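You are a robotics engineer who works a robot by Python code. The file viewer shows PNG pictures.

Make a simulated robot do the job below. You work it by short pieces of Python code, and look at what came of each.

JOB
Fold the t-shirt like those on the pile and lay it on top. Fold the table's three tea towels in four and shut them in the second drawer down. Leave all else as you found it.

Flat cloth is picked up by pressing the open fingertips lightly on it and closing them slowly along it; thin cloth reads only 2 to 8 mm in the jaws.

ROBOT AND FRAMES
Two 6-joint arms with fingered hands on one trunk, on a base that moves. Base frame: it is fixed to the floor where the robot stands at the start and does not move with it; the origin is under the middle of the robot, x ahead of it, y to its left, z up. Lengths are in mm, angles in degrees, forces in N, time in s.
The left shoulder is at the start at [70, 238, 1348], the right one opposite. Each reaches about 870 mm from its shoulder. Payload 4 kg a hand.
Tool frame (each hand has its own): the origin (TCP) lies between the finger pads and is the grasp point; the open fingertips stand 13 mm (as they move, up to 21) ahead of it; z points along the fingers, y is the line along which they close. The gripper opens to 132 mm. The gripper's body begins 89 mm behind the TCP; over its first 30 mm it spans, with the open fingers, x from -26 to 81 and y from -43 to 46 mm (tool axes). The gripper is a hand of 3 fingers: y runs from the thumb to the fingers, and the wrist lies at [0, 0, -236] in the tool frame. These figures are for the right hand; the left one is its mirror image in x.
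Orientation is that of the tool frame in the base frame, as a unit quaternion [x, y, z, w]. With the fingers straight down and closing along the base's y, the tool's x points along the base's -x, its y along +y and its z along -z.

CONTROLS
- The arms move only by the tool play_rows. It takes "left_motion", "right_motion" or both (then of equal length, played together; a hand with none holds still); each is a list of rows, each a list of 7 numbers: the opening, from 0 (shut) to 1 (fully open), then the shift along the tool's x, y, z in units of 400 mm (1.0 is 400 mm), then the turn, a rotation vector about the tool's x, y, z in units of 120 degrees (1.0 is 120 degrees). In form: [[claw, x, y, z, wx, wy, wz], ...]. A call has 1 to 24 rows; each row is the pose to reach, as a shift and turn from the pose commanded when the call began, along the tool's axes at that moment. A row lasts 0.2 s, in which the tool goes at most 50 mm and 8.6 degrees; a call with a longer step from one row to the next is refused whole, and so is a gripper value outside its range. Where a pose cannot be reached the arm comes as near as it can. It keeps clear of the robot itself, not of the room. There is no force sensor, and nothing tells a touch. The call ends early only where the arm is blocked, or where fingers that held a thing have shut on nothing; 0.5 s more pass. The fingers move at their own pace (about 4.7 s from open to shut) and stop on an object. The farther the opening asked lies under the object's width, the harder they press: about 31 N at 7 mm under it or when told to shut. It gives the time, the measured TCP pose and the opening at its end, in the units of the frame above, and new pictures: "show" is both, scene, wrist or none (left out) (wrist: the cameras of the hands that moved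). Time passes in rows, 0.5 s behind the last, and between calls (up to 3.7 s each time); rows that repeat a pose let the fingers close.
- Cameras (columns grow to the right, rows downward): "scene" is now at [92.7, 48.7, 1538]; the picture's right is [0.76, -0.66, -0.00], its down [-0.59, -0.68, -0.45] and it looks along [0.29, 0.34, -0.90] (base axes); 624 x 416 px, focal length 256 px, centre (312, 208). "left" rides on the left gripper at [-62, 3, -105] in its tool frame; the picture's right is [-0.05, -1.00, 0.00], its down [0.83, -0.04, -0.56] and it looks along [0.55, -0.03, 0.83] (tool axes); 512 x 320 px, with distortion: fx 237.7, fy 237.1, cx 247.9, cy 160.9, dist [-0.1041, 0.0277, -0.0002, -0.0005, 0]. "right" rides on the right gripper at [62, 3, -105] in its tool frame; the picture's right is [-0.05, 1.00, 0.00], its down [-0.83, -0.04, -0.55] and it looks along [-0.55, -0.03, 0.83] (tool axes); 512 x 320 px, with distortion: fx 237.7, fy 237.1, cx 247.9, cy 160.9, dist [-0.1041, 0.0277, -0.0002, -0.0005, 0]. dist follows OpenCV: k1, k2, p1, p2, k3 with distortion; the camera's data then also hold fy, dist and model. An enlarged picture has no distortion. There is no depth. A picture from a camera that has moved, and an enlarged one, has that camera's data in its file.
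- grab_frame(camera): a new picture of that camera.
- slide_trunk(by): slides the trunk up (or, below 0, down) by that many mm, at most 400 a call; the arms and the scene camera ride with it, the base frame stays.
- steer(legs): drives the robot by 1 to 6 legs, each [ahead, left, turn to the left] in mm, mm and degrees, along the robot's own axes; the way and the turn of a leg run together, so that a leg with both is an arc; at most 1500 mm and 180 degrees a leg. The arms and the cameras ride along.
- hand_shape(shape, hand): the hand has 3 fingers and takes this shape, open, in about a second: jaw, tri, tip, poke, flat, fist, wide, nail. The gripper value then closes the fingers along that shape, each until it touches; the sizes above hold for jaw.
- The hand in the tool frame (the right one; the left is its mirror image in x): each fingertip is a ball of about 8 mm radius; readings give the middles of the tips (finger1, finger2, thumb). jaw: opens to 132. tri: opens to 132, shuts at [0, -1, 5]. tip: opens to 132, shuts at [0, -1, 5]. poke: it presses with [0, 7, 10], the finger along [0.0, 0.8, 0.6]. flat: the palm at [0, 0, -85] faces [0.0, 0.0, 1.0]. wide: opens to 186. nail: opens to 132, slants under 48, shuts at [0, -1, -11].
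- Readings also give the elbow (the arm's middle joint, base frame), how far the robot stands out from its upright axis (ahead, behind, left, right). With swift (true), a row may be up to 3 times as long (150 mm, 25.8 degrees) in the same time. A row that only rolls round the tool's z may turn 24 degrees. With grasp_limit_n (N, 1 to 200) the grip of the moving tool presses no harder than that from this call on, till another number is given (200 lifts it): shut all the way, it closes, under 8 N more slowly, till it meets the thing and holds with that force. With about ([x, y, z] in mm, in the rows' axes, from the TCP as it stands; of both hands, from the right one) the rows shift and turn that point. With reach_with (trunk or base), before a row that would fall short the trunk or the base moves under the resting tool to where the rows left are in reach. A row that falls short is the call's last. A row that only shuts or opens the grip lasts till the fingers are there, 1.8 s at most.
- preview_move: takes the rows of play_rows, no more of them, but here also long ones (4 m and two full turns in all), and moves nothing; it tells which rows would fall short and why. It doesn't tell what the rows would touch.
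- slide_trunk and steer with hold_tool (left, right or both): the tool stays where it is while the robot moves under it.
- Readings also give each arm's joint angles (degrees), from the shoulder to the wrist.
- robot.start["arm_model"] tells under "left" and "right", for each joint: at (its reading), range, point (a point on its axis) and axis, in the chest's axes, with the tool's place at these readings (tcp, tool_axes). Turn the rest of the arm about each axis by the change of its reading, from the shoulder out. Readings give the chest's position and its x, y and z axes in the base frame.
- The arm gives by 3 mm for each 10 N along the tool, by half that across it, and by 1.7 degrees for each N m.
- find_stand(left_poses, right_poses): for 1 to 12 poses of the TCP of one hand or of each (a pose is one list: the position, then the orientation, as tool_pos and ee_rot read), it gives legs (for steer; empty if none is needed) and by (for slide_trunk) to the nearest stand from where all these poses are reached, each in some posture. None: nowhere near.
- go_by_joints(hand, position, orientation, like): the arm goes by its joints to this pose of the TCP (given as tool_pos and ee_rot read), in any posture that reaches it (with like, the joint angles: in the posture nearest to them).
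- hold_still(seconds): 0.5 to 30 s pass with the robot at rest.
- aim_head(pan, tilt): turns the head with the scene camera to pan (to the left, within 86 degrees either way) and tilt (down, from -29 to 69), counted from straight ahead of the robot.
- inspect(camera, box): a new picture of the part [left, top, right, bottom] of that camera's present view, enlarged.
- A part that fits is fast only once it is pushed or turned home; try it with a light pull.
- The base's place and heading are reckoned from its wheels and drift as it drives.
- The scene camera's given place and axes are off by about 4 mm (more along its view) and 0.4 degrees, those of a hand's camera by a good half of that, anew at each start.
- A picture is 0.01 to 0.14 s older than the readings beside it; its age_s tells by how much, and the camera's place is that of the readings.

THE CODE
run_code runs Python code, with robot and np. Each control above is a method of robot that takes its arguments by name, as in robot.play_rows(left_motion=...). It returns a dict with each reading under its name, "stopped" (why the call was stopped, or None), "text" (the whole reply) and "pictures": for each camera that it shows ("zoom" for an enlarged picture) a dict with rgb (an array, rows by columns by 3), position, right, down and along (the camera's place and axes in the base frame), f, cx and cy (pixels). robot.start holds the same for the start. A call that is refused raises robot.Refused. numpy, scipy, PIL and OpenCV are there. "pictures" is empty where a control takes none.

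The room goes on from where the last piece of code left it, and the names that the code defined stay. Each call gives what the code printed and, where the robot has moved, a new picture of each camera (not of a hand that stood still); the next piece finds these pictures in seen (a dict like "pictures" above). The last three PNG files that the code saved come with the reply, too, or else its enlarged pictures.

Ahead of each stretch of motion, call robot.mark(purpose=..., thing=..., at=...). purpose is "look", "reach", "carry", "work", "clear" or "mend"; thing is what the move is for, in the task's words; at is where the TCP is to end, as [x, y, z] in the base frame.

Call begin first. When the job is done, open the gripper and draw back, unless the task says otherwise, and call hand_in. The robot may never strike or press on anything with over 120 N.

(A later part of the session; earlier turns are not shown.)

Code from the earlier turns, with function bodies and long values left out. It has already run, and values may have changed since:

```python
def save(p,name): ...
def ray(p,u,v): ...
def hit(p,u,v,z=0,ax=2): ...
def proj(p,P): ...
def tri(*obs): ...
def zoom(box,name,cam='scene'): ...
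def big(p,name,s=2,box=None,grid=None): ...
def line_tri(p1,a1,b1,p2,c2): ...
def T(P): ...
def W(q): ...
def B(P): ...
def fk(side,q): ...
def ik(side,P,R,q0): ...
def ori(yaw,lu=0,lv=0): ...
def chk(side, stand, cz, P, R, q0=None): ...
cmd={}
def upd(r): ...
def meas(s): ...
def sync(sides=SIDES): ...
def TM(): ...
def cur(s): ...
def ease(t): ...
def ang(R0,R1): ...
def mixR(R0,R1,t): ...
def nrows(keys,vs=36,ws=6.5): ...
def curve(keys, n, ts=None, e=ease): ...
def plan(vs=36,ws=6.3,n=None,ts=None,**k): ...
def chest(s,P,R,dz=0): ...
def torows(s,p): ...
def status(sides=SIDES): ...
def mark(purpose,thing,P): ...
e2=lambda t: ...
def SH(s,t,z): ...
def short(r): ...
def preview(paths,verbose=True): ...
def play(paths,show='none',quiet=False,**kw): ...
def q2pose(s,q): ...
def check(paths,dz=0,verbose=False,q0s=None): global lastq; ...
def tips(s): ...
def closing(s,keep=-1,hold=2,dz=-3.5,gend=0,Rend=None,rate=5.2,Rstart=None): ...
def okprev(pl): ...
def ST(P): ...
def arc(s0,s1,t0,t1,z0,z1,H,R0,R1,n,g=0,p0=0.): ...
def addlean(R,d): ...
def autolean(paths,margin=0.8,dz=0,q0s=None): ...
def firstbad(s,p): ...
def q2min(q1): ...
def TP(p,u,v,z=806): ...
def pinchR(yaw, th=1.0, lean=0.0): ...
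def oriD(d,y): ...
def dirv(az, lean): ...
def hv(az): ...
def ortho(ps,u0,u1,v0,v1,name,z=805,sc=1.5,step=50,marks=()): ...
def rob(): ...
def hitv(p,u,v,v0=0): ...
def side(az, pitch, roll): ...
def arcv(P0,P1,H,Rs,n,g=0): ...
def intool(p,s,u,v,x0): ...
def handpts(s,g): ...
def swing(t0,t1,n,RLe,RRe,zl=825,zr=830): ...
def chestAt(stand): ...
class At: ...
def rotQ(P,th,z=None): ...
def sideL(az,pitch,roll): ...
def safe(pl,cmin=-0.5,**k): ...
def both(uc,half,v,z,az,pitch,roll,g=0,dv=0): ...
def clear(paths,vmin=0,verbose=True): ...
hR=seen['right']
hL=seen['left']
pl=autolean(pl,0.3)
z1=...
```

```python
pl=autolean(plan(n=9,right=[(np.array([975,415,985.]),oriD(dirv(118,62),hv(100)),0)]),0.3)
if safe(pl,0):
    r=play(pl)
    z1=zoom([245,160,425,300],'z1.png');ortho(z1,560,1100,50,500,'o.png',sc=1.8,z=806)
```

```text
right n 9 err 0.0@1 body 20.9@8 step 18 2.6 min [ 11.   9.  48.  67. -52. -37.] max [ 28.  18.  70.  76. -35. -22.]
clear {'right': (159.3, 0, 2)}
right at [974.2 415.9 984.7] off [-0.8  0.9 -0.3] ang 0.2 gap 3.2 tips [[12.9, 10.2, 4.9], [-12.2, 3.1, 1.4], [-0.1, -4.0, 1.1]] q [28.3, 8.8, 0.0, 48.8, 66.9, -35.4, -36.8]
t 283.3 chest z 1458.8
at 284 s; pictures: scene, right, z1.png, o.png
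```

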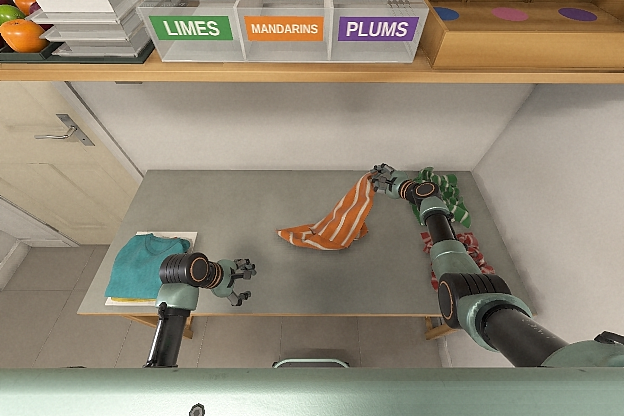

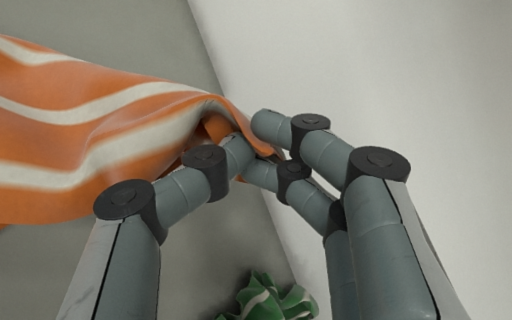

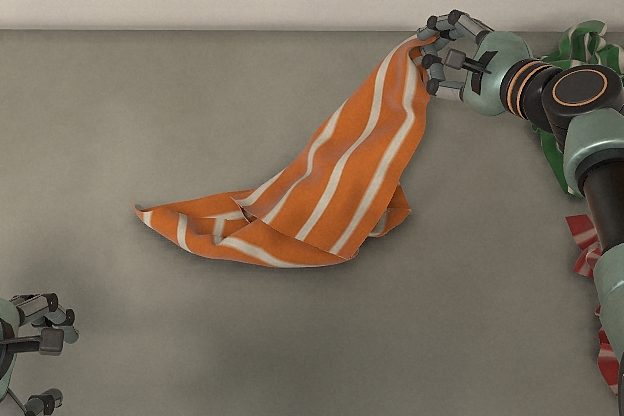

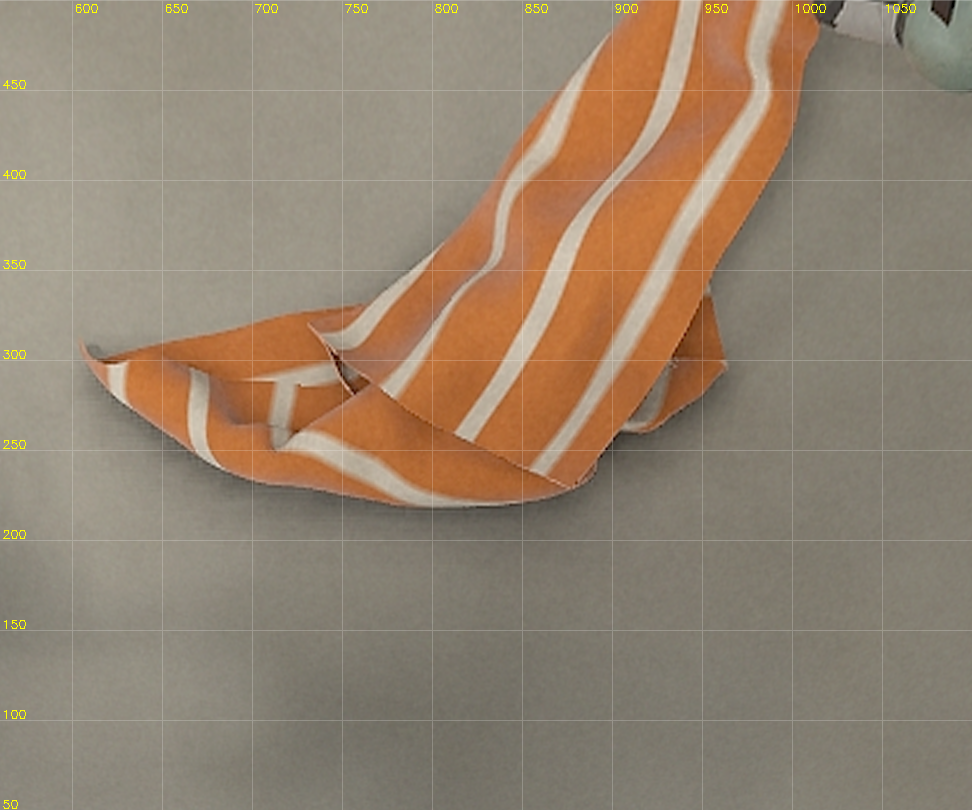

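```python
pl=autolean(plan(n=9,right=[(np.array([1085,335,975.]),oriD(dirv(128,60),hv(100)),0)]),0.3)
if safe(pl,0):
    r=play(pl)
    zA=zoom([265,160,445,300],'z2.png')
    r=upd(robot.steer(legs=[[-10,-285,0]],hold_tool='right'));sync();print(r['stopped'],rob());status()
    z1=zoom([195,160,375,300],'z1.png');ortho(z1,620,1160,50,500,'o.png',sc=1.8,z=806)
```

```text
right n 9 err 0.0@8 body 21.8@0 step 19 1.6 min [ 22.  10.  50.  68. -52. -38.] max [ 28.  24.  53.  86. -37. -36.]
clear {'right': (158.0, 8, 2)}
right at [1084.5  335.5  975. ] off [-0.5  0.5  0. ] ang 0.3 gap 3.2 tips [[12.9, 10.2, 4.9], [-12.2, 3.1, 1.4], [-0.1, -4.9, 1.6]] q [21.5, 24.4, 0.0, 51.2, 86.2, -51.9, -38.3]
t 286.1 chest z 1458.8
None (np.float64(1031.7602261504248), np.float64(-330.0314904907867), np.float64(-0.7801488160790768))
left at [854.5  36.  939.2] off [0. 0. 0.] ang 0.0 gap 39.2 tips [[-11.9, 28.1, 6.2], [12.1, 27.4, 5.7], [-0.2, -28.9, 3.4]] q [-18.0, 5.0, 0.0, 115.8, 23.3, -85.5, 0.1]
right at [1086.4  331.4  975.2] off [0. 0. 0.] ang 0.0 gap 3.2 tips [[12.9, 10.2, 4.9], [-12.2, 3.1, 1.4], [-0.1, -4.9, 1.6]] q [16.9, -7.4, 0.0, 65.7, 43.9, -40.2, -16.5]
t 292.5 chest z 1458.8
at 293 s; pictures: scene, right, left, z2.png, z1.png, o.png
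```

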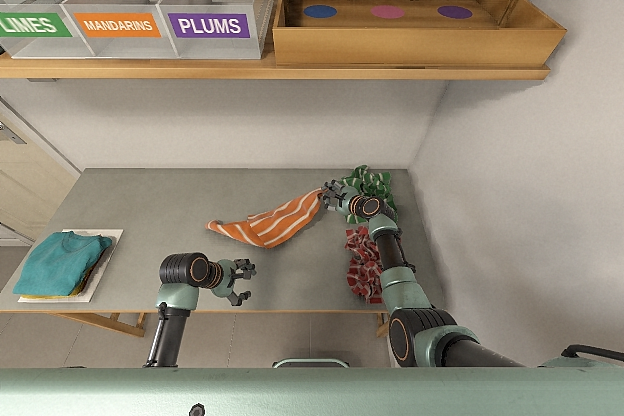

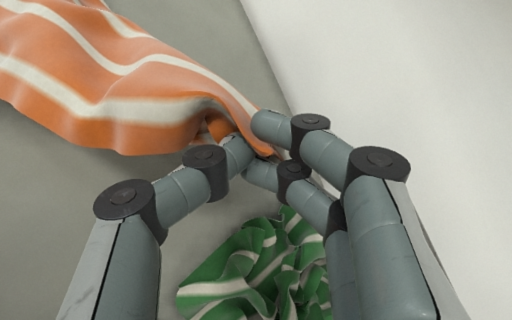

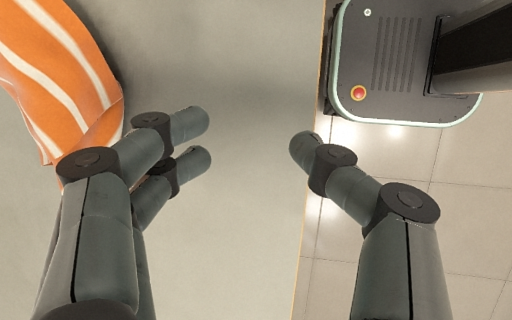

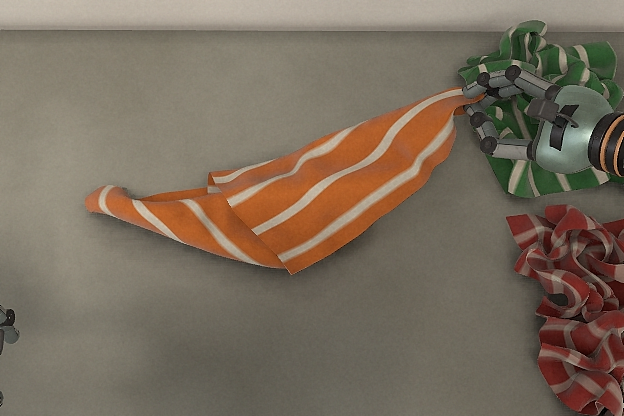

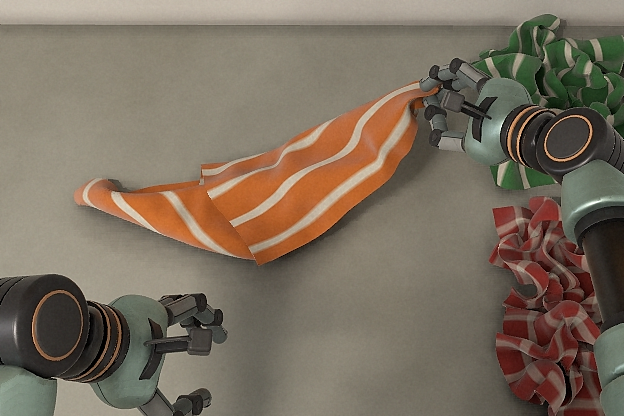

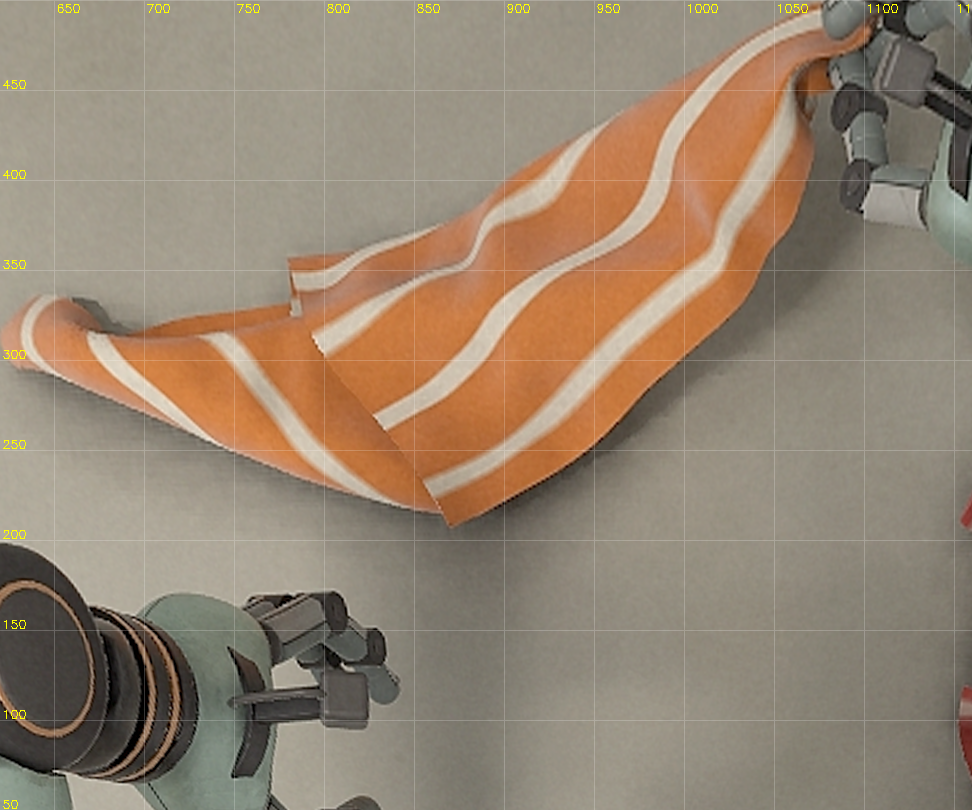

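```python
hL=seen['left'];zl=zoom([40,30,170,190],'z2.png',cam='left');zq=zoom([245,220,305,260],'z1.png')
```

```text
at 293 s; pictures: z2.png, z1.png
```

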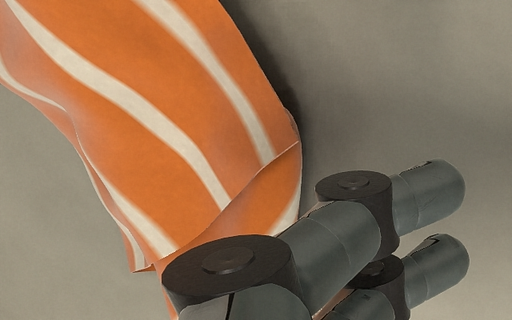

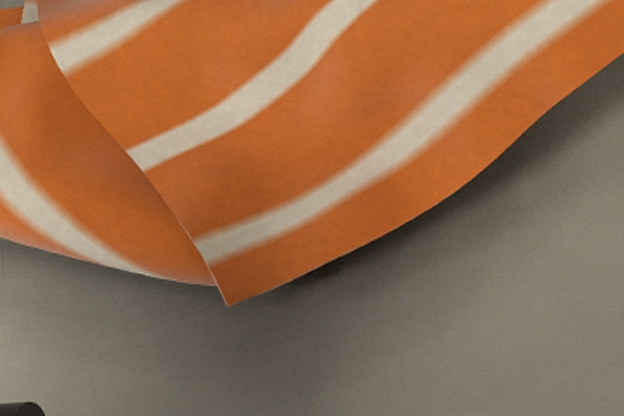

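```python
import inspect as _i
status()
print(tri((zq,228,306),(zl,300,142)))
print(tri((zq,203,250),(zl,268,160)))
r=robot.grab_frame(camera='scene'); ps=r['pictures']['scene']
from PIL import Image
Image.fromarray(ps['rgb']).resize((1248,832),Image.LANCZOS).save('s.png')
r=robot.grab_frame(camera='left'); pl_=r['pictures']['left']
Image.fromarray(pl_['rgb']).resize((1024,640),Image.LANCZOS).save('l.png')
```

```text
left at [854.5  36.  939.2] off [0. 0. 0.] ang 0.0 gap 39.2 tips [[-11.9, 28.1, 6.2], [12.1, 27.4, 5.7], [-0.2, -28.9, 3.4]] q [-18.0, 5.0, 0.0, 115.8, 23.3, -85.5, 0.1]
right at [1086.4  331.4  975.2] off [0. 0. 0.] ang 0.0 gap 3.2 tips [[12.9, 10.2, 4.9], [-12.2, 3.1, 1.4], [-0.1, -4.9, 1.6]] q [16.9, -7.4, 0.0, 65.7, 43.9, -40.2, -16.5]
t 292.5 chest z 1458.8
(array([-1038.5,  -158.9,   836.4]), [1.9946301558347568, 1.9946301558349087])
(array([-1058.6,  -171.7,   836.5]), [1.8553218784038987, 1.8553218784041])
at 293 s; pictures: s.png, l.png
```

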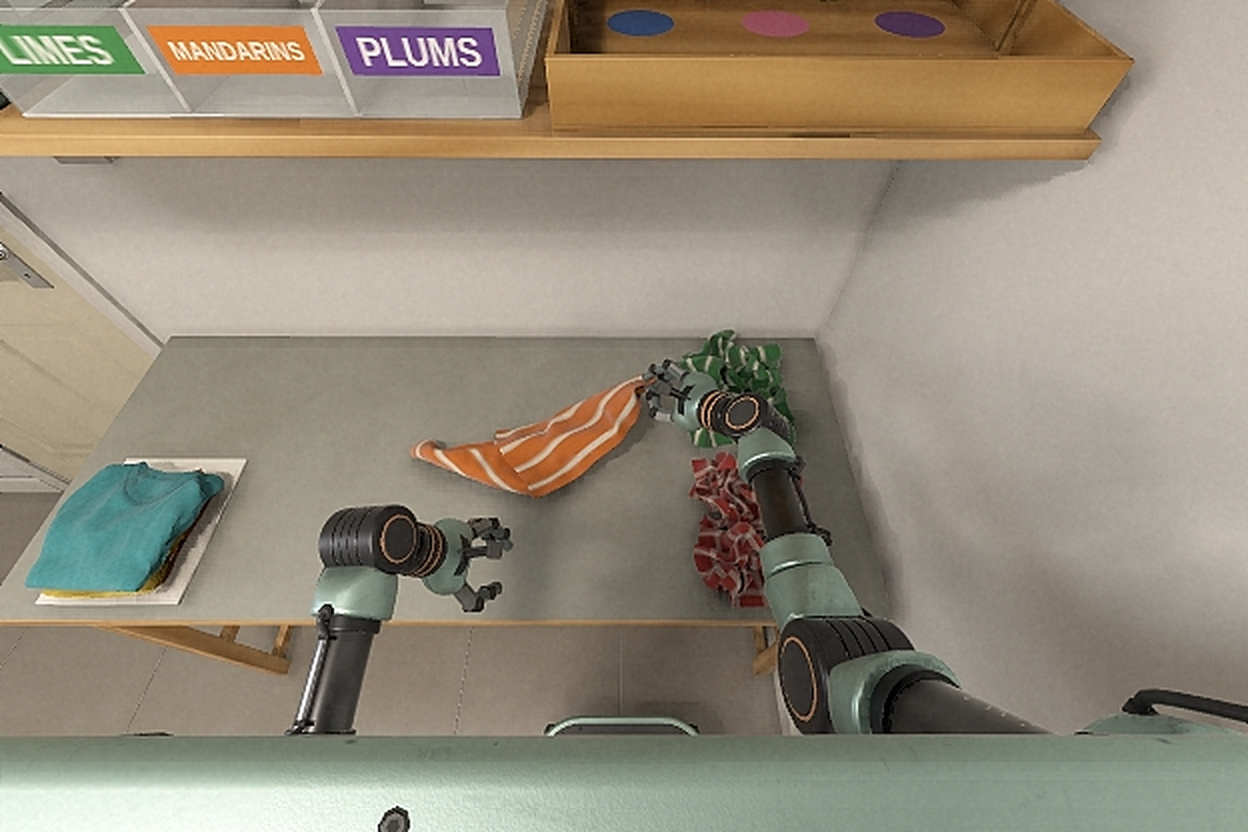

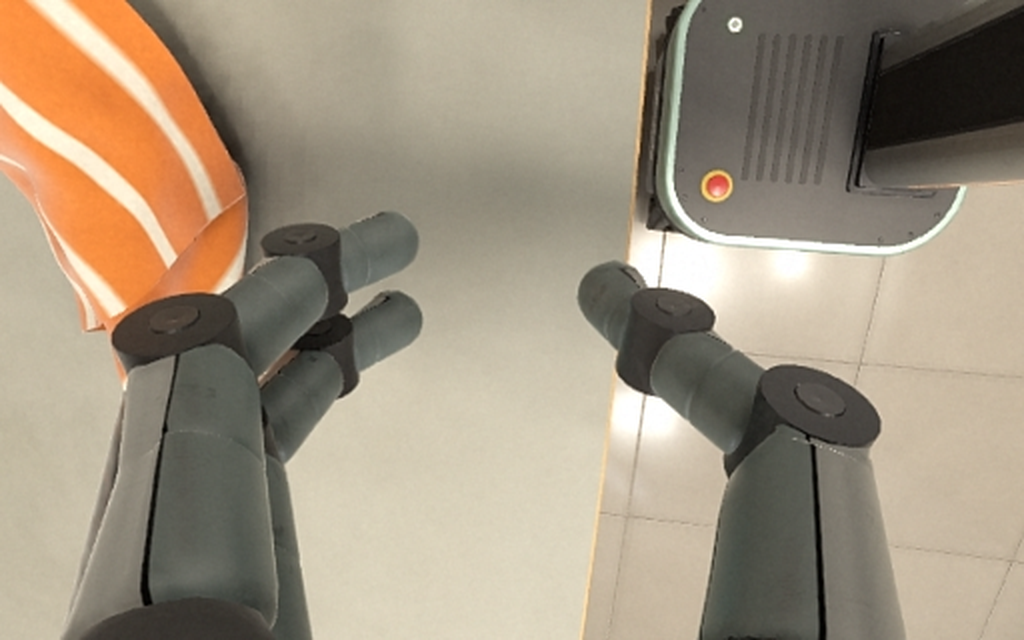

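```python
print(T(tri((zq,228,306),(zl,300,142))[0]), T(tri((zq,203,250),(zl,268,160))[0]))
zs=zoom([195,170,335,263],'zs.png','scene')
Image.fromarray(zq['rgb']).save('zq.png'); Image.fromarray(zl['rgb']).save('zl.png')
print(zs['rgb'].shape, zq['rgb'].shape, zl['rgb'].shape)
import dis
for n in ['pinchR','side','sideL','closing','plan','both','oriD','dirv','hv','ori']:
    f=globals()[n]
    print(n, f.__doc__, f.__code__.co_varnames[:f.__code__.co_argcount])
```

```text
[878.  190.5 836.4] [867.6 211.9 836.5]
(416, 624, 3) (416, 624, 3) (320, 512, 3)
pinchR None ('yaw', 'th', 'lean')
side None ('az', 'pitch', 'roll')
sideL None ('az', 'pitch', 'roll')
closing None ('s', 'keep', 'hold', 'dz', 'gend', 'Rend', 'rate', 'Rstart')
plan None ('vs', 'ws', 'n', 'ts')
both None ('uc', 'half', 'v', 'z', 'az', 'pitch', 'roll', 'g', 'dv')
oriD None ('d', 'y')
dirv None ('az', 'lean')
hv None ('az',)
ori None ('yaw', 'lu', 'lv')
at 293 s; pictures: zs.png, zq.png, zl.png
```

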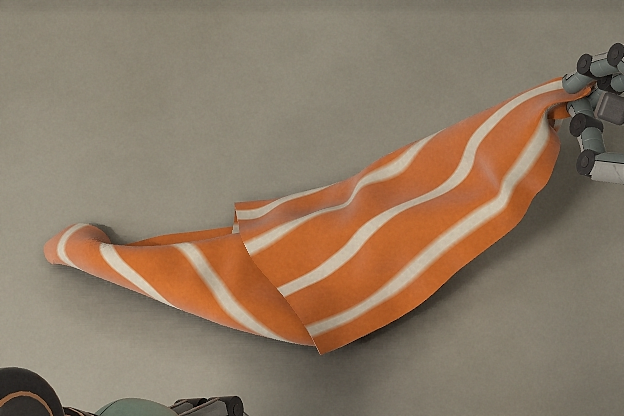

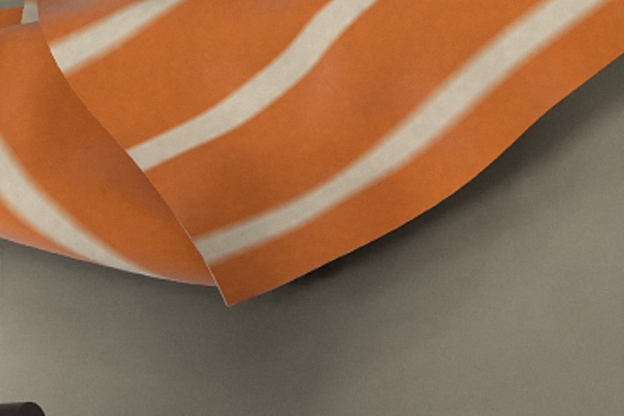

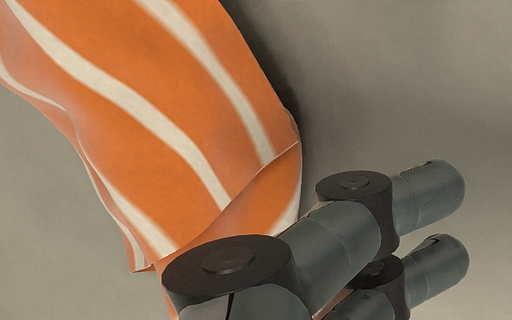

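```python
import numpy as np
def curve_tri(pa,ptsa,pb,ptsb):
    # for each pixel in a, find best match along polyline in b
    B=[]
    for i in range(len(ptsb)-1):
        for t in np.linspace(0,1,40,endpoint=False):
            B.append(np.array(ptsb[i])*(1-t)+np.array(ptsb[i+1])*t)
    out=[]
    for a in ptsa:
        best=None
        for b in B:
            P,e=tri((pa,a[0],a[1]),(pb,b[0],b[1]))
            if best is None or e[0]<best[1]: best=(T(P),e[0],b)
        out.append(best); print(a,np.round(best[0]),round(best[1],1),np.round(best[2]))
    return out
_=curve_tri(zq,[(228,306),(270,290),(320,267),(380,236),(440,203),(520,137),(620,57)],zl,[(300,142),(292,118),(275,95),(255,62),(238,30),(220,0)])
print('fold')
_=curve_tri(zq,[(215,285),(180,281),(140,274),(70,256)],zl,[(300,142),(302,170),(300,200),(296,228)])
zl2=zoom([60,50,160,112],'zl2.png','left')
```

```text
(228, 306) [878. 190. 836.] 2.0 [300. 142.]
(270, 290) [886. 208. 814.] 0.0 [296. 131.]
(320, 267) [903. 216. 816.] 0.0 [279. 100.]
(380, 236) [924. 226. 820.] 0.0 [255.  61.]
(440, 203) [943. 244. 809.] 0.0 [238.  30.]
(520, 137) [967. 304. 751.] 0.0 [230.  17.]
(620, 57) [1004.  387.  673.] 0.0 [220.   1.]
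fold
(215, 285) [865. 216. 803.] 0.0 [302. 166.]
(180, 281) [853. 217. 805.] 0.1 [301. 185.]
(140, 274) [838. 219. 806.] 0.0 [299. 207.]
(70, 256) [819. 225. 806.] 5.8 [296. 227.]
at 293 s; pictures: zl2.png
```

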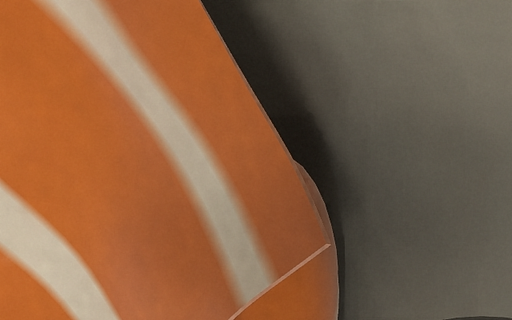

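```python
Rg=oriD(dirv(82,54),hv(95))
print(np.round(Rg.as_matrix() if hasattr(Rg,'as_matrix') else Rg,2))
Pg=np.array([888,213,844.]); d=np.array([np.cos(np.radians(85)),np.sin(np.radians(85)),0])
Ppre=Pg-d*52+np.array([0,0,6])
c=cur('left'); print(c[0],c[2])
keys=[c,(np.array([875,105,880.]),mixR(c[1],Rg,0.7),34),(Ppre,Rg,32)]
pl={'left':curve(keys,11)}
full={'left':pl['left']+[(Pg,Rg,32)]}
print(check(full)); print(clear(full)); print(okprev(pl))
```

```text
[[-0.9 -0.3  0.1]
 [-0.1  0.6  0.8]
 [-0.3  0.8 -0.6]]
[854.5  36.  939.2] 40.0
left n 12 err 0.0@3 body 0.6@10 step 52 5.0 min [-24.  -9.  70.   8. -82.  -4.] max [ -4.   4. 116.  22. -12.   3.]
False
clear {'left': (13.2, 11, 2)}
{'left': (13.2, 11, 2)}
True
at 293 s; pictures: scene
```

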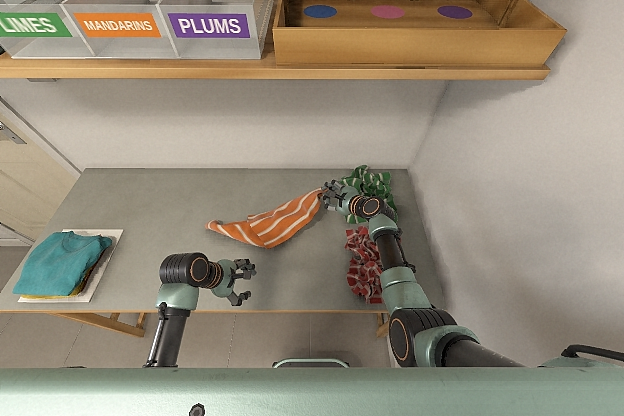

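```python
Rg=oriD(dirv(77,54),hv(92))
keys=[c,(np.array([868,105,880.]),mixR(c[1],Rg,0.7),34),(Ppre,Rg,32)]
pl={'left':curve(keys,11)}
full={'left':pl['left']+[((Ppre+Pg)/2,Rg,32),(Pg,Rg,32)]}
ok=check(full); clear(full)
if ok and okprev(pl):
    mark('reach','orange tea towel, second corner',Pg)
    r=play(pl); status()
    zq2=zoom([240,222,294,258],'zq2.png','scene')
    zl2=zoom([100,60,400,247],'zl2.png','left')
```

```text
left n 13 err 0.0@4 body 2.9@10 step 26 4.8 min [-23.  -6.  70.  20. -82. -16.] max [ -4.   5. 115.  29. -15.  -0.]
clear {'left': (13.6, 12, 2)}
left at [883.8 161.4 850.9] off [0.3 0.2 0.9] ang 0.3 gap 31.6 tips [[-12.5, 24.2, 6.3], [11.9, 23.6, 4.4], [0.0, -24.8, 3.9]] q [-13.9, -6.6, 0.0, 80.5, 27.0, -15.6, -15.2]
t 295.9 chest z 1458.8
left at [883.8 161.4 850.9] off [0.3 0.2 0.9] ang 0.3 gap 31.6 tips [[-12.5, 24.2, 6.3], [11.9, 23.6, 4.4], [0.0, -24.8, 3.9]] q [-13.9, -6.6, 0.0, 80.5, 27.0, -15.6, -15.2]
right at [1086.4  331.2  974.9] off [ 0.1 -0.2 -0.3] ang 0.1 gap 3.2 tips [[12.9, 10.2, 4.9], [-12.2, 3.1, 1.4], [-0.1, -4.9, 1.6]] q [16.9, -7.4, 0.0, 65.7, 43.9, -40.2, -16.5]
t 295.9 chest z 1458.8
at 296 s; pictures: scene, left, zq2.png, zl2.png
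```

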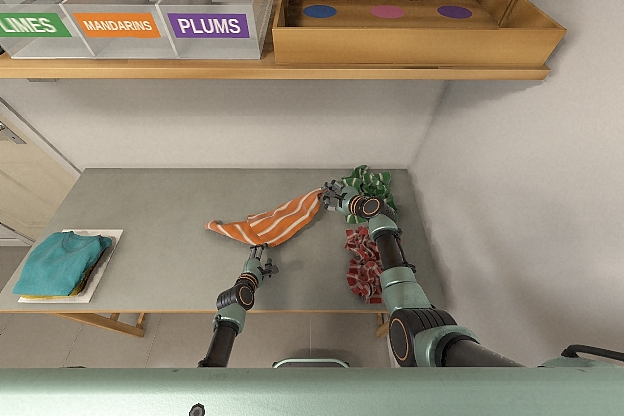

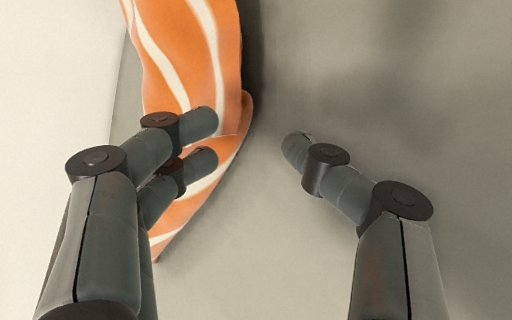

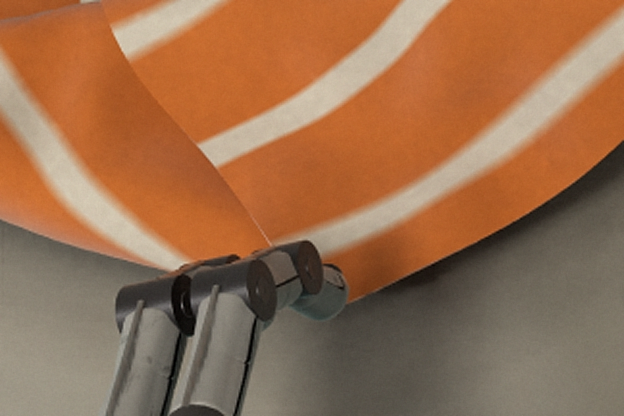

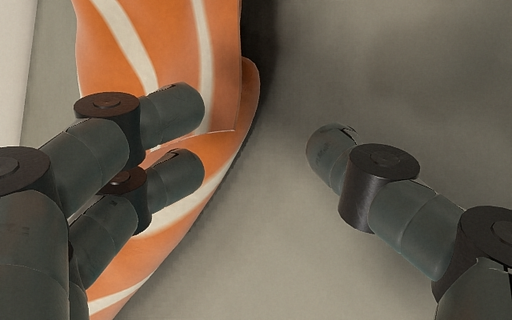

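```python
zl3=zoom([200,80,290,160],'zl3.png','left')
print(zl3['rgb'].shape, T(zl3['position']))
P,e=tri((zq,228,306),(zl2,236,130)); print(T(P),e)
P,e=tri((zq,228,306),(zl2,236,130),(zl,300,142)); print(T(P),e)
for z in (806,815,825):
    print(z,TP(zl2,257,75,z),TP(zl2,260,95,z),TP(zl2,250,130,z),TP(zl2,243,57,z))
```

```text
(320, 512, 3) [922.9  82.7 935.8]
[875.4 197.1 826.2] [1.1803093684480381, 1.1803093684483548]
[877.7 193.7 830.8] [2.520899396038731, 0.8052062581725898, 1.8692722705992708]
806 [897.4 217.6 806. ] [889.8 211.1 806. ] [872.3 209.4 806. ] [901.9 231.2 806. ]
815 [899.2 208.2 815. ] [892.1 202.2 815. ] [875.8 200.7 815. ] [903.4 220.9 815. ]
825 [901.2 197.8 825. ] [894.7 192.3 825. ] [879.7 190.9 825. ] [905.  209.5 825. ]
at 296 s; pictures: zl3.png
```

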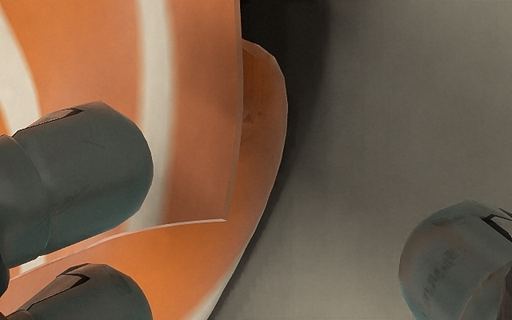

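```python
Pg=np.array([886,212,840.5])
c=cur('left')
P1=np.array([885,186,841.])
rows=[(c[0]*0.55+P1*0.45+np.array([0,0,-1.5]),Rg,31),(P1,Rg,30),(P1*0.35+Pg*0.65,Rg,30),(Pg,Rg,29)]
for g,dz in ((24,0.5),(19,1.5),(14,2.5),(9,3),(4,3.5),(0,4),(0,4),(0,4)):
    rows.append((Pg+np.array([0,0,dz]),Rg,g))
pl={'left':rows}
if safe(pl):
    r=play(pl,grasp_limit_n=12); status()
    zq2=zoom([230,215,305,265],'zq2.png','scene')
    zl2=zoom([150,60,350,185],'zl2.png','left')
```

```text
left n 12 err 0.0@4 body 3.1@0 step 17 0.0 min [-11.  -6.  69.  28. -15. -17.] max [ -4.  -6.  77.  30. -14. -14.]
clear {'left': (11.0, 2, 2)}
left at [886.7 211.4 845.3] off [ 0.7 -0.6  0.8] ang 0.3 gap 0.0 tips [[-11.7, 2.1, 5.7], [11.5, 2.8, 4.9], [-0.5, -8.8, 4.6]] q [-4.7, -6.2, 0.0, 70.9, 25.6, -14.8, -13.0]
t 301.0 chest z 1458.8
left at [886.7 211.4 845.3] off [ 0.7 -0.6  0.8] ang 0.3 gap 0.0 tips [[-11.7, 2.1, 5.7], [11.5, 2.8, 4.9], [-0.5, -8.8, 4.6]] q [-4.7, -6.2, 0.0, 70.9, 25.6, -14.8, -13.0]
right at [1086.5  331.2  975. ] off [ 0.2 -0.2 -0.2] ang 0.0 gap 3.2 tips [[12.9, 10.2, 4.9], [-12.2, 3.1, 1.4], [-0.1, -4.9, 1.6]] q [16.8, -7.4, 0.0, 65.8, 43.9, -40.2, -16.5]
t 301.0 chest z 1458.8
at 301 s; pictures: scene, left, zq2.png, zl2.png
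```

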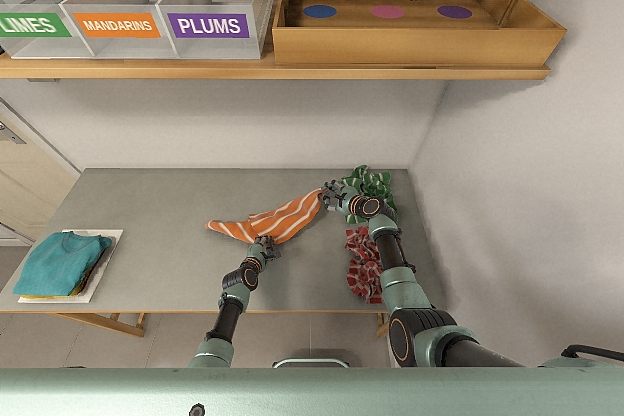

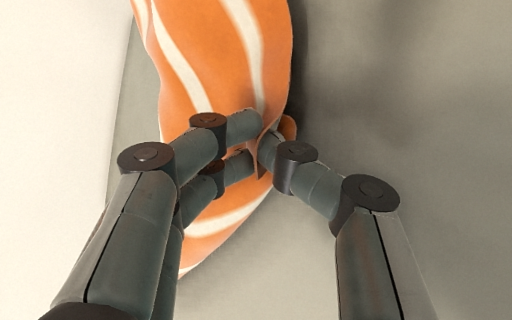

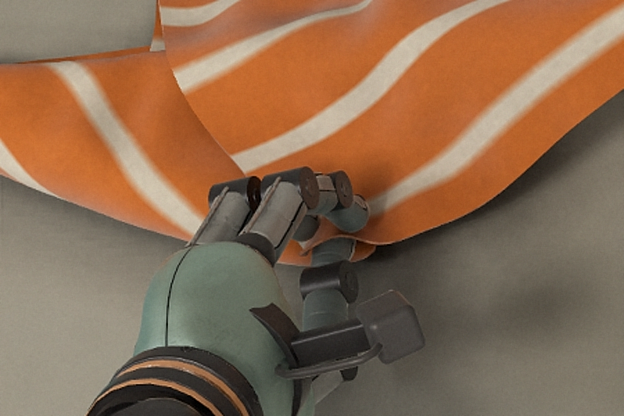

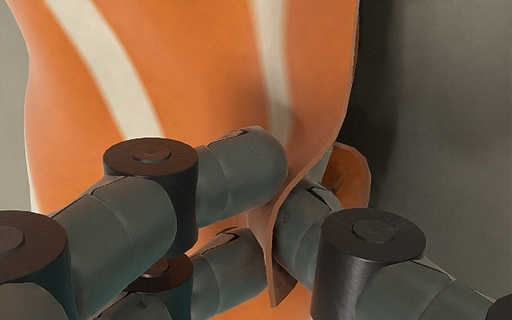

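```python
def RL(az,lean,ya=None): return oriD(dirv(az,lean),hv(90-(90-az)*0.3 if ya is None else ya))
def RR(az,lean,ya=None): return oriD(dirv(180-az,lean),hv(90+(90-az)*0.3 if ya is None else 180-ya))
def pair(uc,half,v,z,az,lean,g=0,dv=0,dz=0):
    return (np.array([uc-half,v-dv,z-dz],float),RL(az,lean),g),(np.array([uc+half,v+dv,z+dz],float),RR(az,lean),g)
print(rob(), cmd['left'][2] if isinstance(cmd['left'],(tuple,list)) else cmd['left'])
for (uc,v,z,az,lean) in [(990,100,1270,52,65),(990,120,1270,55,75),(1000,60,1270,50,70),(1000,150,1270,55,70)]:
    a,b=pair(uc,137,v,z,az,lean)
    m1,m2=pair(985,128,200,1060,62,58,dv=25,dz=22)
    pl={'left':curve([cur('left'),m1,a],16),'right':curve([cur('right'),m2,b],16)}
    print(uc,v,z,check(pl)); clear(pl)
    print([int(np.linalg.norm(x[0]-y[0])) for x,y in zip(pl['left'],pl['right'])])
```

```text
(np.float64(1031.6608650486858), np.float64(-330.0202045942257), np.float64(-0.7801488160790768)) 0
left n 16 err 28.1@15 body 4.1@0 step 34 2.2 min [-28.  -5.  75.   8. -51. -14.] max [ -6.  90. 144.  43. -17. 115.]
right n 16 err 33.7@15 body -7.8@8 step 29 2.1 min [-13. -17.  71.  18. -82. -14.] max [ 14.   5. 144.  43. -42.  28.]
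990 100 1270 False
clear {'left': (41.9, 0, 2), 'right': (138.3, 15, 'shelf/wall', 13)}
[265, 263, 263, 263, 264, 266, 266, 266, 267, 269, 270, 271, 272, 273, 273, 274]
left n 16 err 10.6@15 body 4.1@0 step 34 4.3 min [-34.  -5.  75. -39. -47. -14.] max [ -6.  89. 144.  44. -18. 166.]
right n 16 err 17.1@15 body -7.4@6 step 28 4.0 min [-17. -17.  71.  18. -70. -14.] max [ 14.  -3. 144.  41. -42.  26.]
990 120 1270 False
clear {'left': (41.6, 0, 2), 'right': (139.2, 15, 'shelf/wall', 13)}
[265, 263, 262, 263, 264, 265, 266, 266, 267, 268, 270, 271, 272, 273, 273, 273]
left n 16 err 48.0@15 body 4.2@0 step 35 3.3 min [-40.  -5.  75. -54. -49. -13.] max [ -6.  90. 144.  44. -16. 172.]
right n 16 err 50.0@15 body -7.2@6 step 31 3.0 min [-21. -16.  71.  19. -73. -14.] max [ 14.  33. 144.  63. -42.  33.]
1000 60 1270 False
clear {'left': (42.9, 0, 2), 'right': (117.5, 15, 'shelf/wall', 13)}
[265, 263, 263, 264, 265, 267, 268, 268, 269, 270, 272, 273, 274, 274, 274, 274]
left n 16 err 0.0@15 body 4.1@0 step 33 3.0 min [-18.  -5.  75.  28. -50. -14.] max [ -6.  46. 144.  44. -18.  60.]
right n 16 err 0.1@15 body -7.2@6 step 27 2.9 min [-10. -16.  71.  18. -77. -14.] max [ 14.  -5. 144.  41. -42.  26.]
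1000 150 1270 False
clear {'left': (41.3, 0, 2), 'right': (130.8, 15, 'shelf/wall', 6)}
[265, 263, 262, 262, 263, 265, 266, 266, 267, 269, 270, 272, 273, 273, 274, 273]
at 301 s; pictures: none, as the robot has not moved
```

```python
import io,contextlib
def quiet(f,*a,**k):
    s=io.StringIO()
    with contextlib.redirect_stdout(s):
        r=f(*a,**k)
    return r,s.getvalue()
def seq(uc,keys,n,half=137):
    L=[pair(uc,half,*k)[0] for k in keys]; Rr=[pair(uc,half,*k)[1] for k in keys]
    return {'left':curve(L,n),'right':curve(Rr,n)}
for vb,cz in [(-330,1459),(-380,1459),(-430,1459),(-430,1400),(-380,1400),(-480,1380)]:
    with At((800,vb,0,cz)):
        print('--',vb,cz)
        for nm,keys in [('hang',[(vb+470,1130,50,52),(-50,1060,35,35)]),('drag',[(-50,1000,30,32),(60,920,45,42),(340,940,58,55)]),('back',[(340,940,58,55),(150,960,52,50),(-12,830,50,55)])]:
            pl=seq(800,keys,20)
            ok,s=quiet(check,{'left':pl['left']}); print(nm,ok,s.strip()[:110])
```

```text
-- -330 1459
hang False left n 20 err 6.5@19 body 17.9@0 step 13 1.3 min [-38.   9. 132.  34. -81.  -1.] max [-11.  11. 144.  37. -75.
drag True left n 20 err 0.0@6 body 9.7@19 step 25 2.5 min [-36.   0.  60.  31. -78. -23.] max [ 19.   4. 132.  46. -38. 
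back True left n 20 err 0.0@6 body 9.8@0 step 23 0.9 min [-32.   0.  64.  38. -52. -59.] max [ 16.   4. 107.  82. -33. -
-- -380 1459
hang True left n 20 err 0.0@12 body 15.6@19 step 10 1.3 min [-27.   6. 131.  32. -88.  -1.] max [-11.   9. 140.  37. -75
drag True left n 20 err 0.0@6 body 10.1@15 step 25 2.5 min [-26.   0.  39.  30. -82. -33.] max [ 33.   3. 127.  54. -33.
back True left n 20 err 0.0@4 body 10.0@2 step 23 0.9 min [-24.   0.  46.  38. -53. -53.] max [ 28.   4. 100.  77. -34. 
-- -430 1459
hang True left n 20 err 0.0@12 body 14.2@19 step 7 1.3 min [-17.   5. 131.  32. -92.  -1.] max [-11.   9. 132.  37. -75.
drag False left n 20 err 19.1@19 body 10.3@13 step 25 2.5 min [-16.  -1.  11.  30. -85. -54.] max [ 49.   3. 120.  71. -2
back False left n 20 err 8.5@0 body 10.3@5 step 23 0.9 min [-16.  -0.  11.  38. -53. -53.] max [ 49.   3.  93.  73. -26. 
-- -430 1400
hang True left n 20 err 0.0@17 body 15.7@19 step 7 1.3 min [ -11.    6.  137.   34. -102.    7.] max [ -4.  11. 140.  38
drag True left n 20 err 0.0@7 body 10.4@13 step 25 2.5 min [-13.   0.  32.  31. -95. -28.] max [ 43.   4. 129.  50. -35.
back True left n 20 err 0.0@4 body 10.5@5 step 23 0.9 min [-22.   0.  42.  34. -61. -32.] max [ 38.   4. 104.  61. -39. 
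-- -380 1400
hang False left n 20 err 14.1@19 body 20.0@0 step 10 1.3 min [-19.  11. 138.  37. -97.  10.] max [ -4.  13. 144.  40. -85
drag True left n 20 err 0.0@7 body 10.0@16 step 25 2.5 min [-23.   0.  58.  31. -92. -16.] max [ 28.   5. 136.  40. -43.
back True left n 20 err 0.0@8 body 10.0@2 step 23 0.9 min [-30.   0.  63.  34. -62. -36.] max [ 25.   5. 112.  64. -37. 
-- -480 1380
hang True left n 20 err 0.0@17 body 14.3@19 step 5 1.3 min [  -1.    5.  133.   34. -107.    8.] max [  0.  11. 139.  39
drag False left n 20 err 19.9@19 body 10.7@11 step 25 2.5 min [ -3.  -1.  11.  31. -99. -39.] max [ 57.   3. 122.  58. -2
back False left n 20 err 9.3@0 body 10.8@7 step 23 0.9 min [-14.  -0.  11.  34. -63. -38.] max [ 57.   4. 100.  57. -30.
at 301 s; pictures: none, as the robot has not moved
```

```python
a,b=pair(1025,138,130,1130,54,52)
m1,m2=pair(1010,129,205,1010,65,54,dv=30,dz=32)
pl={'left':curve([cur('left'),m1,a],12),'right':curve([cur('right'),m2,b],12)}
print([int(np.linalg.norm(x[0]-y[0])) for x,y in zip(pl['left'],pl['right'])])
print(cur('left')[2],cur('right')[2])
if safe(pl):
    mark('work','orange tea towel: lift and spread',a[0])
    r=play(pl,grasp_limit_n=12); status()
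    zq2=zoom([200,140,410,280],'zq2.png','scene')
```

```text
[266, 267, 267, 269, 271, 271, 273, 274, 275, 276, 276, 276]
0 0.0
left n 12 err 0.0@9 body 3.8@0 step 31 2.2 min [-17.  -5.  75.  26. -72. -14.] max [ -6.   9. 135.  33. -18.  12.]
right n 12 err 0.0@0 body -2.2@5 step 27 3.5 min [-14. -11.  71.  17. -77. -14.] max [ 14.   0. 134.  40. -42.   6.]
clear {'left': (40.7, 0, 2), 'right': (124.7, 11, 'shelf/wall', 13)}
at 301 s; pictures: none, as the robot has not moved
```

```python
m1,m2=pair(1022,129,205,1010,60,54,dv=30,dz=32)
m1=(m1[0],RL(66,54),0)
pl={'left':curve([cur('left'),m1,a],12),'right':curve([cur('right'),m2,b],12)}
print([int(np.linalg.norm(x[0]-y[0])) for x,y in zip(pl['left'],pl['right'])])
if safe(pl):
    mark('work','orange tea towel: lift and spread',a[0])
    r=play(pl,grasp_limit_n=12); status()
    zq2=zoom([200,140,410,280],'zq2.png','scene')
```

```text
[266, 267, 268, 270, 271, 271, 270, 270, 271, 273, 274, 276]
left n 12 err 0.0@9 body 3.4@0 step 31 2.1 min [-17.  -6.  75.  25. -72. -13.] max [ -6.   9. 135.  33. -18.  12.]
right n 12 err 0.0@2 body 2.3@0 step 27 2.6 min [-14.  -7.  71.  25. -77. -14.] max [ 14.   0. 134.  41. -42.   6.]
clear {'left': (40.7, 0, 2), 'right': (124.7, 11, 'shelf/wall', 13)}
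left at [ 888.   129.3 1130.1] off [ 1.  -0.7  0.1] ang 0.2 gap 0.0 tips [[-11.7, 2.1, 5.7], [11.5, 2.8, 4.9], [-0.5, -8.8, 4.6]] q [-14.9, 8.0, 0.0, 135.3, 32.1, -73.0, 11.5]
right at [1163.5  130.2 1129.4] off [ 0.5  0.2 -0.6] ang 0.3 gap 0.0 tips [[12.1, 10.0, 6.3], [-11.6, 2.1, 3.1], [-0.1, -4.9, 1.6]] q [-13.7, 1.1, 0.0, 134.2, 29.6, -75.8, 6.1]
t 304.4 chest z 1458.9
left at [ 888.   129.3 1130.1] off [ 1.  -0.7  0.1] ang 0.2 gap 0.0 tips [[-11.7, 2.1, 5.7], [11.5, 2.8, 4.9], [-0.5, -8.8, 4.6]] q [-14.9, 8.0, 0.0, 135.3, 32.1, -73.0, 11.5]
right at [1163.5  130.2 1129.4] off [ 0.5  0.2 -0.6] ang 0.3 gap 0.0 tips [[12.1, 10.0, 6.3], [-11.6, 2.1, 3.1], [-0.1, -4.9, 1.6]] q [-13.7, 1.1, 0.0, 134.2, 29.6, -75.8, 6.1]
t 304.4 chest z 1458.9
at 305 s; pictures: scene, right, left, zq2.png
```

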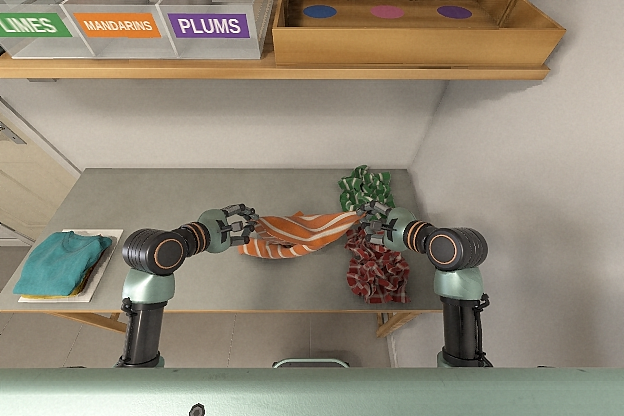

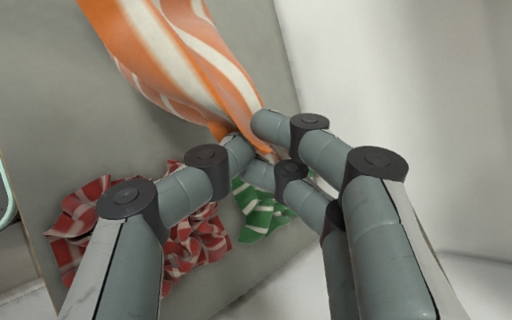

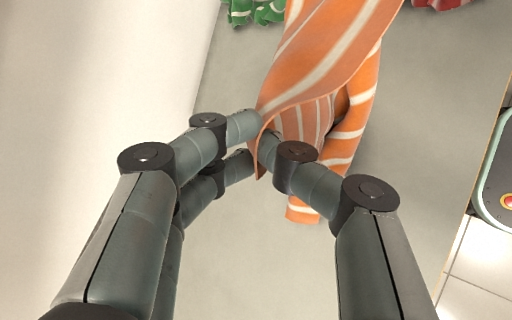

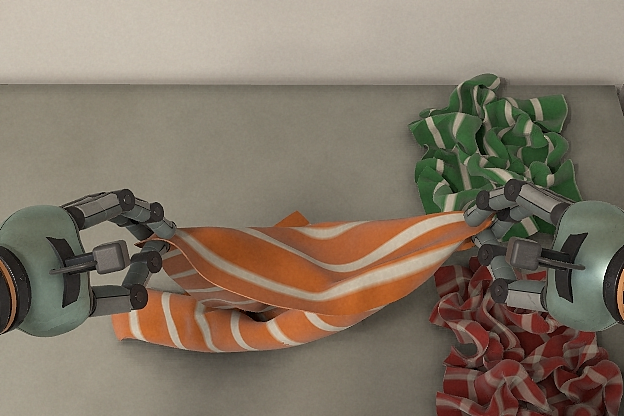

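```python
z1=zoom([180,80,340,200],'z1.png','right')
z2=zoom([340,195,400,235],'z2.png','scene')
z3=zoom([225,195,285,235],'z3.png','scene')
```

```text
at 305 s; pictures: z1.png, z2.png, z3.png
```

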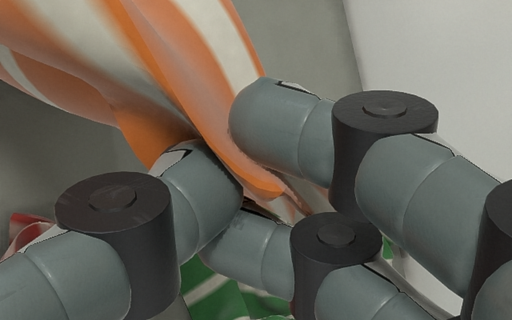

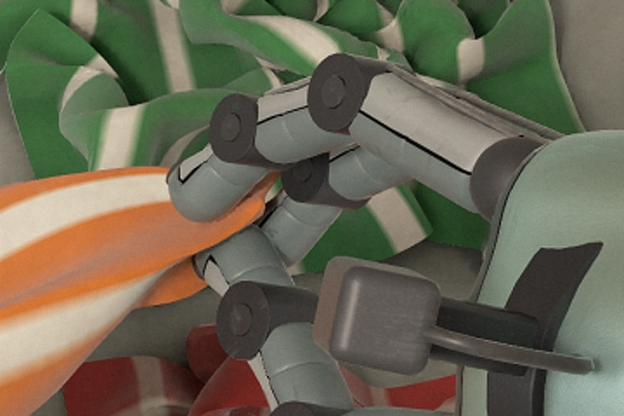

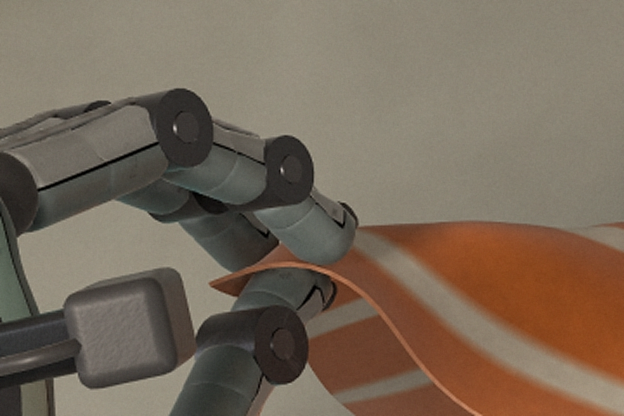

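```python
mark('work','orange tea towel: hang it out before the table',np.array([650,-50,1070.]))
r=upd(robot.steer(legs=[[-55,240,0.8]])); sync(); print(r['stopped'],rob()); status()
uc=rob()[0]
a,b=pair(uc,143,-55,1090,42,38)
pl={'left':curve([cur('left'),a],8),'right':curve([cur('right'),b],8)}
if safe(pl):
    r=play(pl,grasp_limit_n=12); status()
    zq2=zoom([200,190,425,340],'zq2.png','scene')
```

```text
None (np.float64(792.8369152050058), np.float64(-381.39501341200537), np.float64(0.11985118392092886))
left at [ 644.7   74.  1130. ] off [0. 0. 0.] ang 0.0 gap 0.0 tips [[-11.7, 2.1, 5.7], [11.5, 2.8, 4.9], [-0.5, -8.8, 4.6]] q [-14.9, 8.0, 0.0, 135.3, 32.2, -73.0, 11.5]
right at [ 920.4   77.1 1129.7] off [0. 0. 0.] ang 0.0 gap 0.0 tips [[12.1, 10.0, 6.3], [-11.6, 1.4, 2.1], [-0.1, -4.9, 1.6]] q [-13.8, 1.0, 0.0, 134.3, 29.4, -76.1, 6.1]
t 307.2 chest z 1458.8
left n 8 err 8.0@7 body 18.0@0 step 21 2.7 min [-30.   9. 136.  33. -82.   6.] max [-16.  12. 144.  35. -74.  11.]
right n 8 err 7.6@7 body 10.5@0 step 21 2.6 min [-30.   1. 135.  29. -83.   6.] max [-15.  13. 144.  35. -77.   6.]
clear {'left': (273.6, 0, 'shelf/wall', 7), 'right': (271.8, 0, 'shelf/wall', 6)}
at 308 s; pictures: scene, right, left
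```

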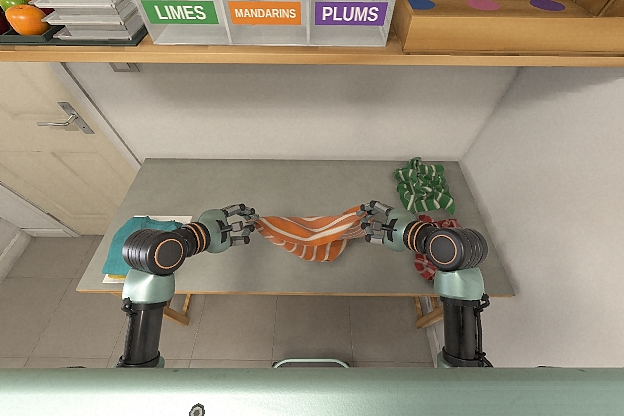

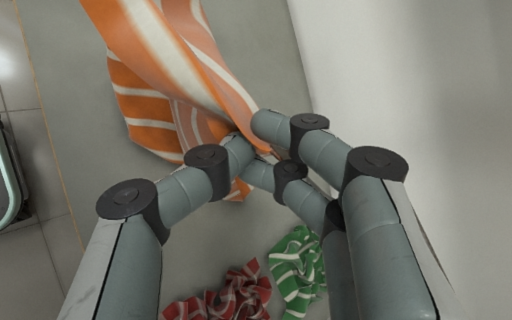

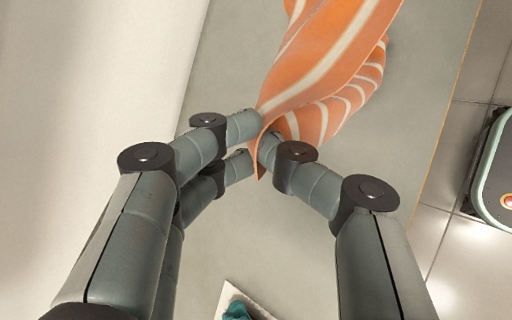

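```python
print(robot.start['text'][:3000])
print(r['text'][:1500])
```

```text
time: 0.0
left_tool_pos: [279.9, 350.9, 862.2]
left_ee_rot: [0.0, 1.0, 0.0, 0.0]
left_finger_gap: 132.0
left_shape: jaw
left_fingertips: [[-11.3, 74.0, 5.0], [12.3, 74.1, 4.4], [0.2, -74.6, 4.0]]
left_joint angles: [-29.2, 44.4, 0.0, 125.7, 37.6, -88.2, 114.0]
left_elbow: [-16.0, 462.0, 1133.0]
right_tool_pos: [328.7, -237.0, 773.3]
right_ee_rot: [0.0, 1.0, 0.0, 0.0]
right_finger_gap: 132.0
right_shape: jaw
right_fingertips: [[12.3, 74.8, 4.3], [-12.1, 74.0, 5.6], [0.2, -75.5, 4.4]]
right_joint angles: [-15.7, 0.0, 0.0, 107.4, 0.0, -91.6, -90.0]
right_elbow: [12.0, -238.0, 1031.0]
trunk travel left (down, up): [-793.0, 147.0]
robot x, y, heading: [0.0, -1.9, 0.0]
stands out: [370.0, 240.0, 540.0, 320.0]
chest position: [1.1, 1.0, 1347.4]
chest axes: [[1.0, 0.0, -0.0008], [0.0, 1.0, -0.0007], [0.0008, 0.0007, 1.0]]
head pan, tilt: [49.0, 63.5]
time: 307.2
left_tool_pos: [-896.5, -377.6, 1130.0]
left_ee_rot: [0.681, -0.587, -0.428, 0.091]
left_finger_gap: 0.0
left_shape: jaw
left_fingertips: [[-11.7, 2.1, 5.7], [11.5, 2.8, 4.9], [-0.5, -8.8, 4.6]]
left_joint angles: [-14.9, 8.0, 0.0, 135.3, 32.2, -73.0, 11.5]
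left_elbow: [-444.0, -463.0, 1145.0]
right_tool_pos: [-930.7, -104.0, 1129.7]
right_ee_rot: [0.666, -0.604, -0.038, 0.437]
right_finger_gap: 0.0
right_shape: jaw
right_fingertips: [[12.1, 10.0, 6.3], [-11.6, 1.4, 2.1], [-0.1, -4.9, 1.6]]
right_joint angles: [-13.8, 1.0, 0.0, 134.3, 29.4, -76.1, 6.1]
right_elbow: [-508.0, 59.0, 1141.0]
trunk travel left (down, up): [-905.0, 35.0]
robot x, y, heading: [-460.7, -179.0, -173.4]
stands out: [480.0, 270.0, 340.0, 290.0]
chest position: [-459.7, -180.9, 1458.8]
chest axes: [[-0.9938, -0.1114, -0.0009], [0.1114, -0.9938, -0.0003], [-0.0008, -0.0004, 1.0]]
head pan, tilt: [0.1, 55.1]
at 308 s; pictures: none, as the robot has not moved
```

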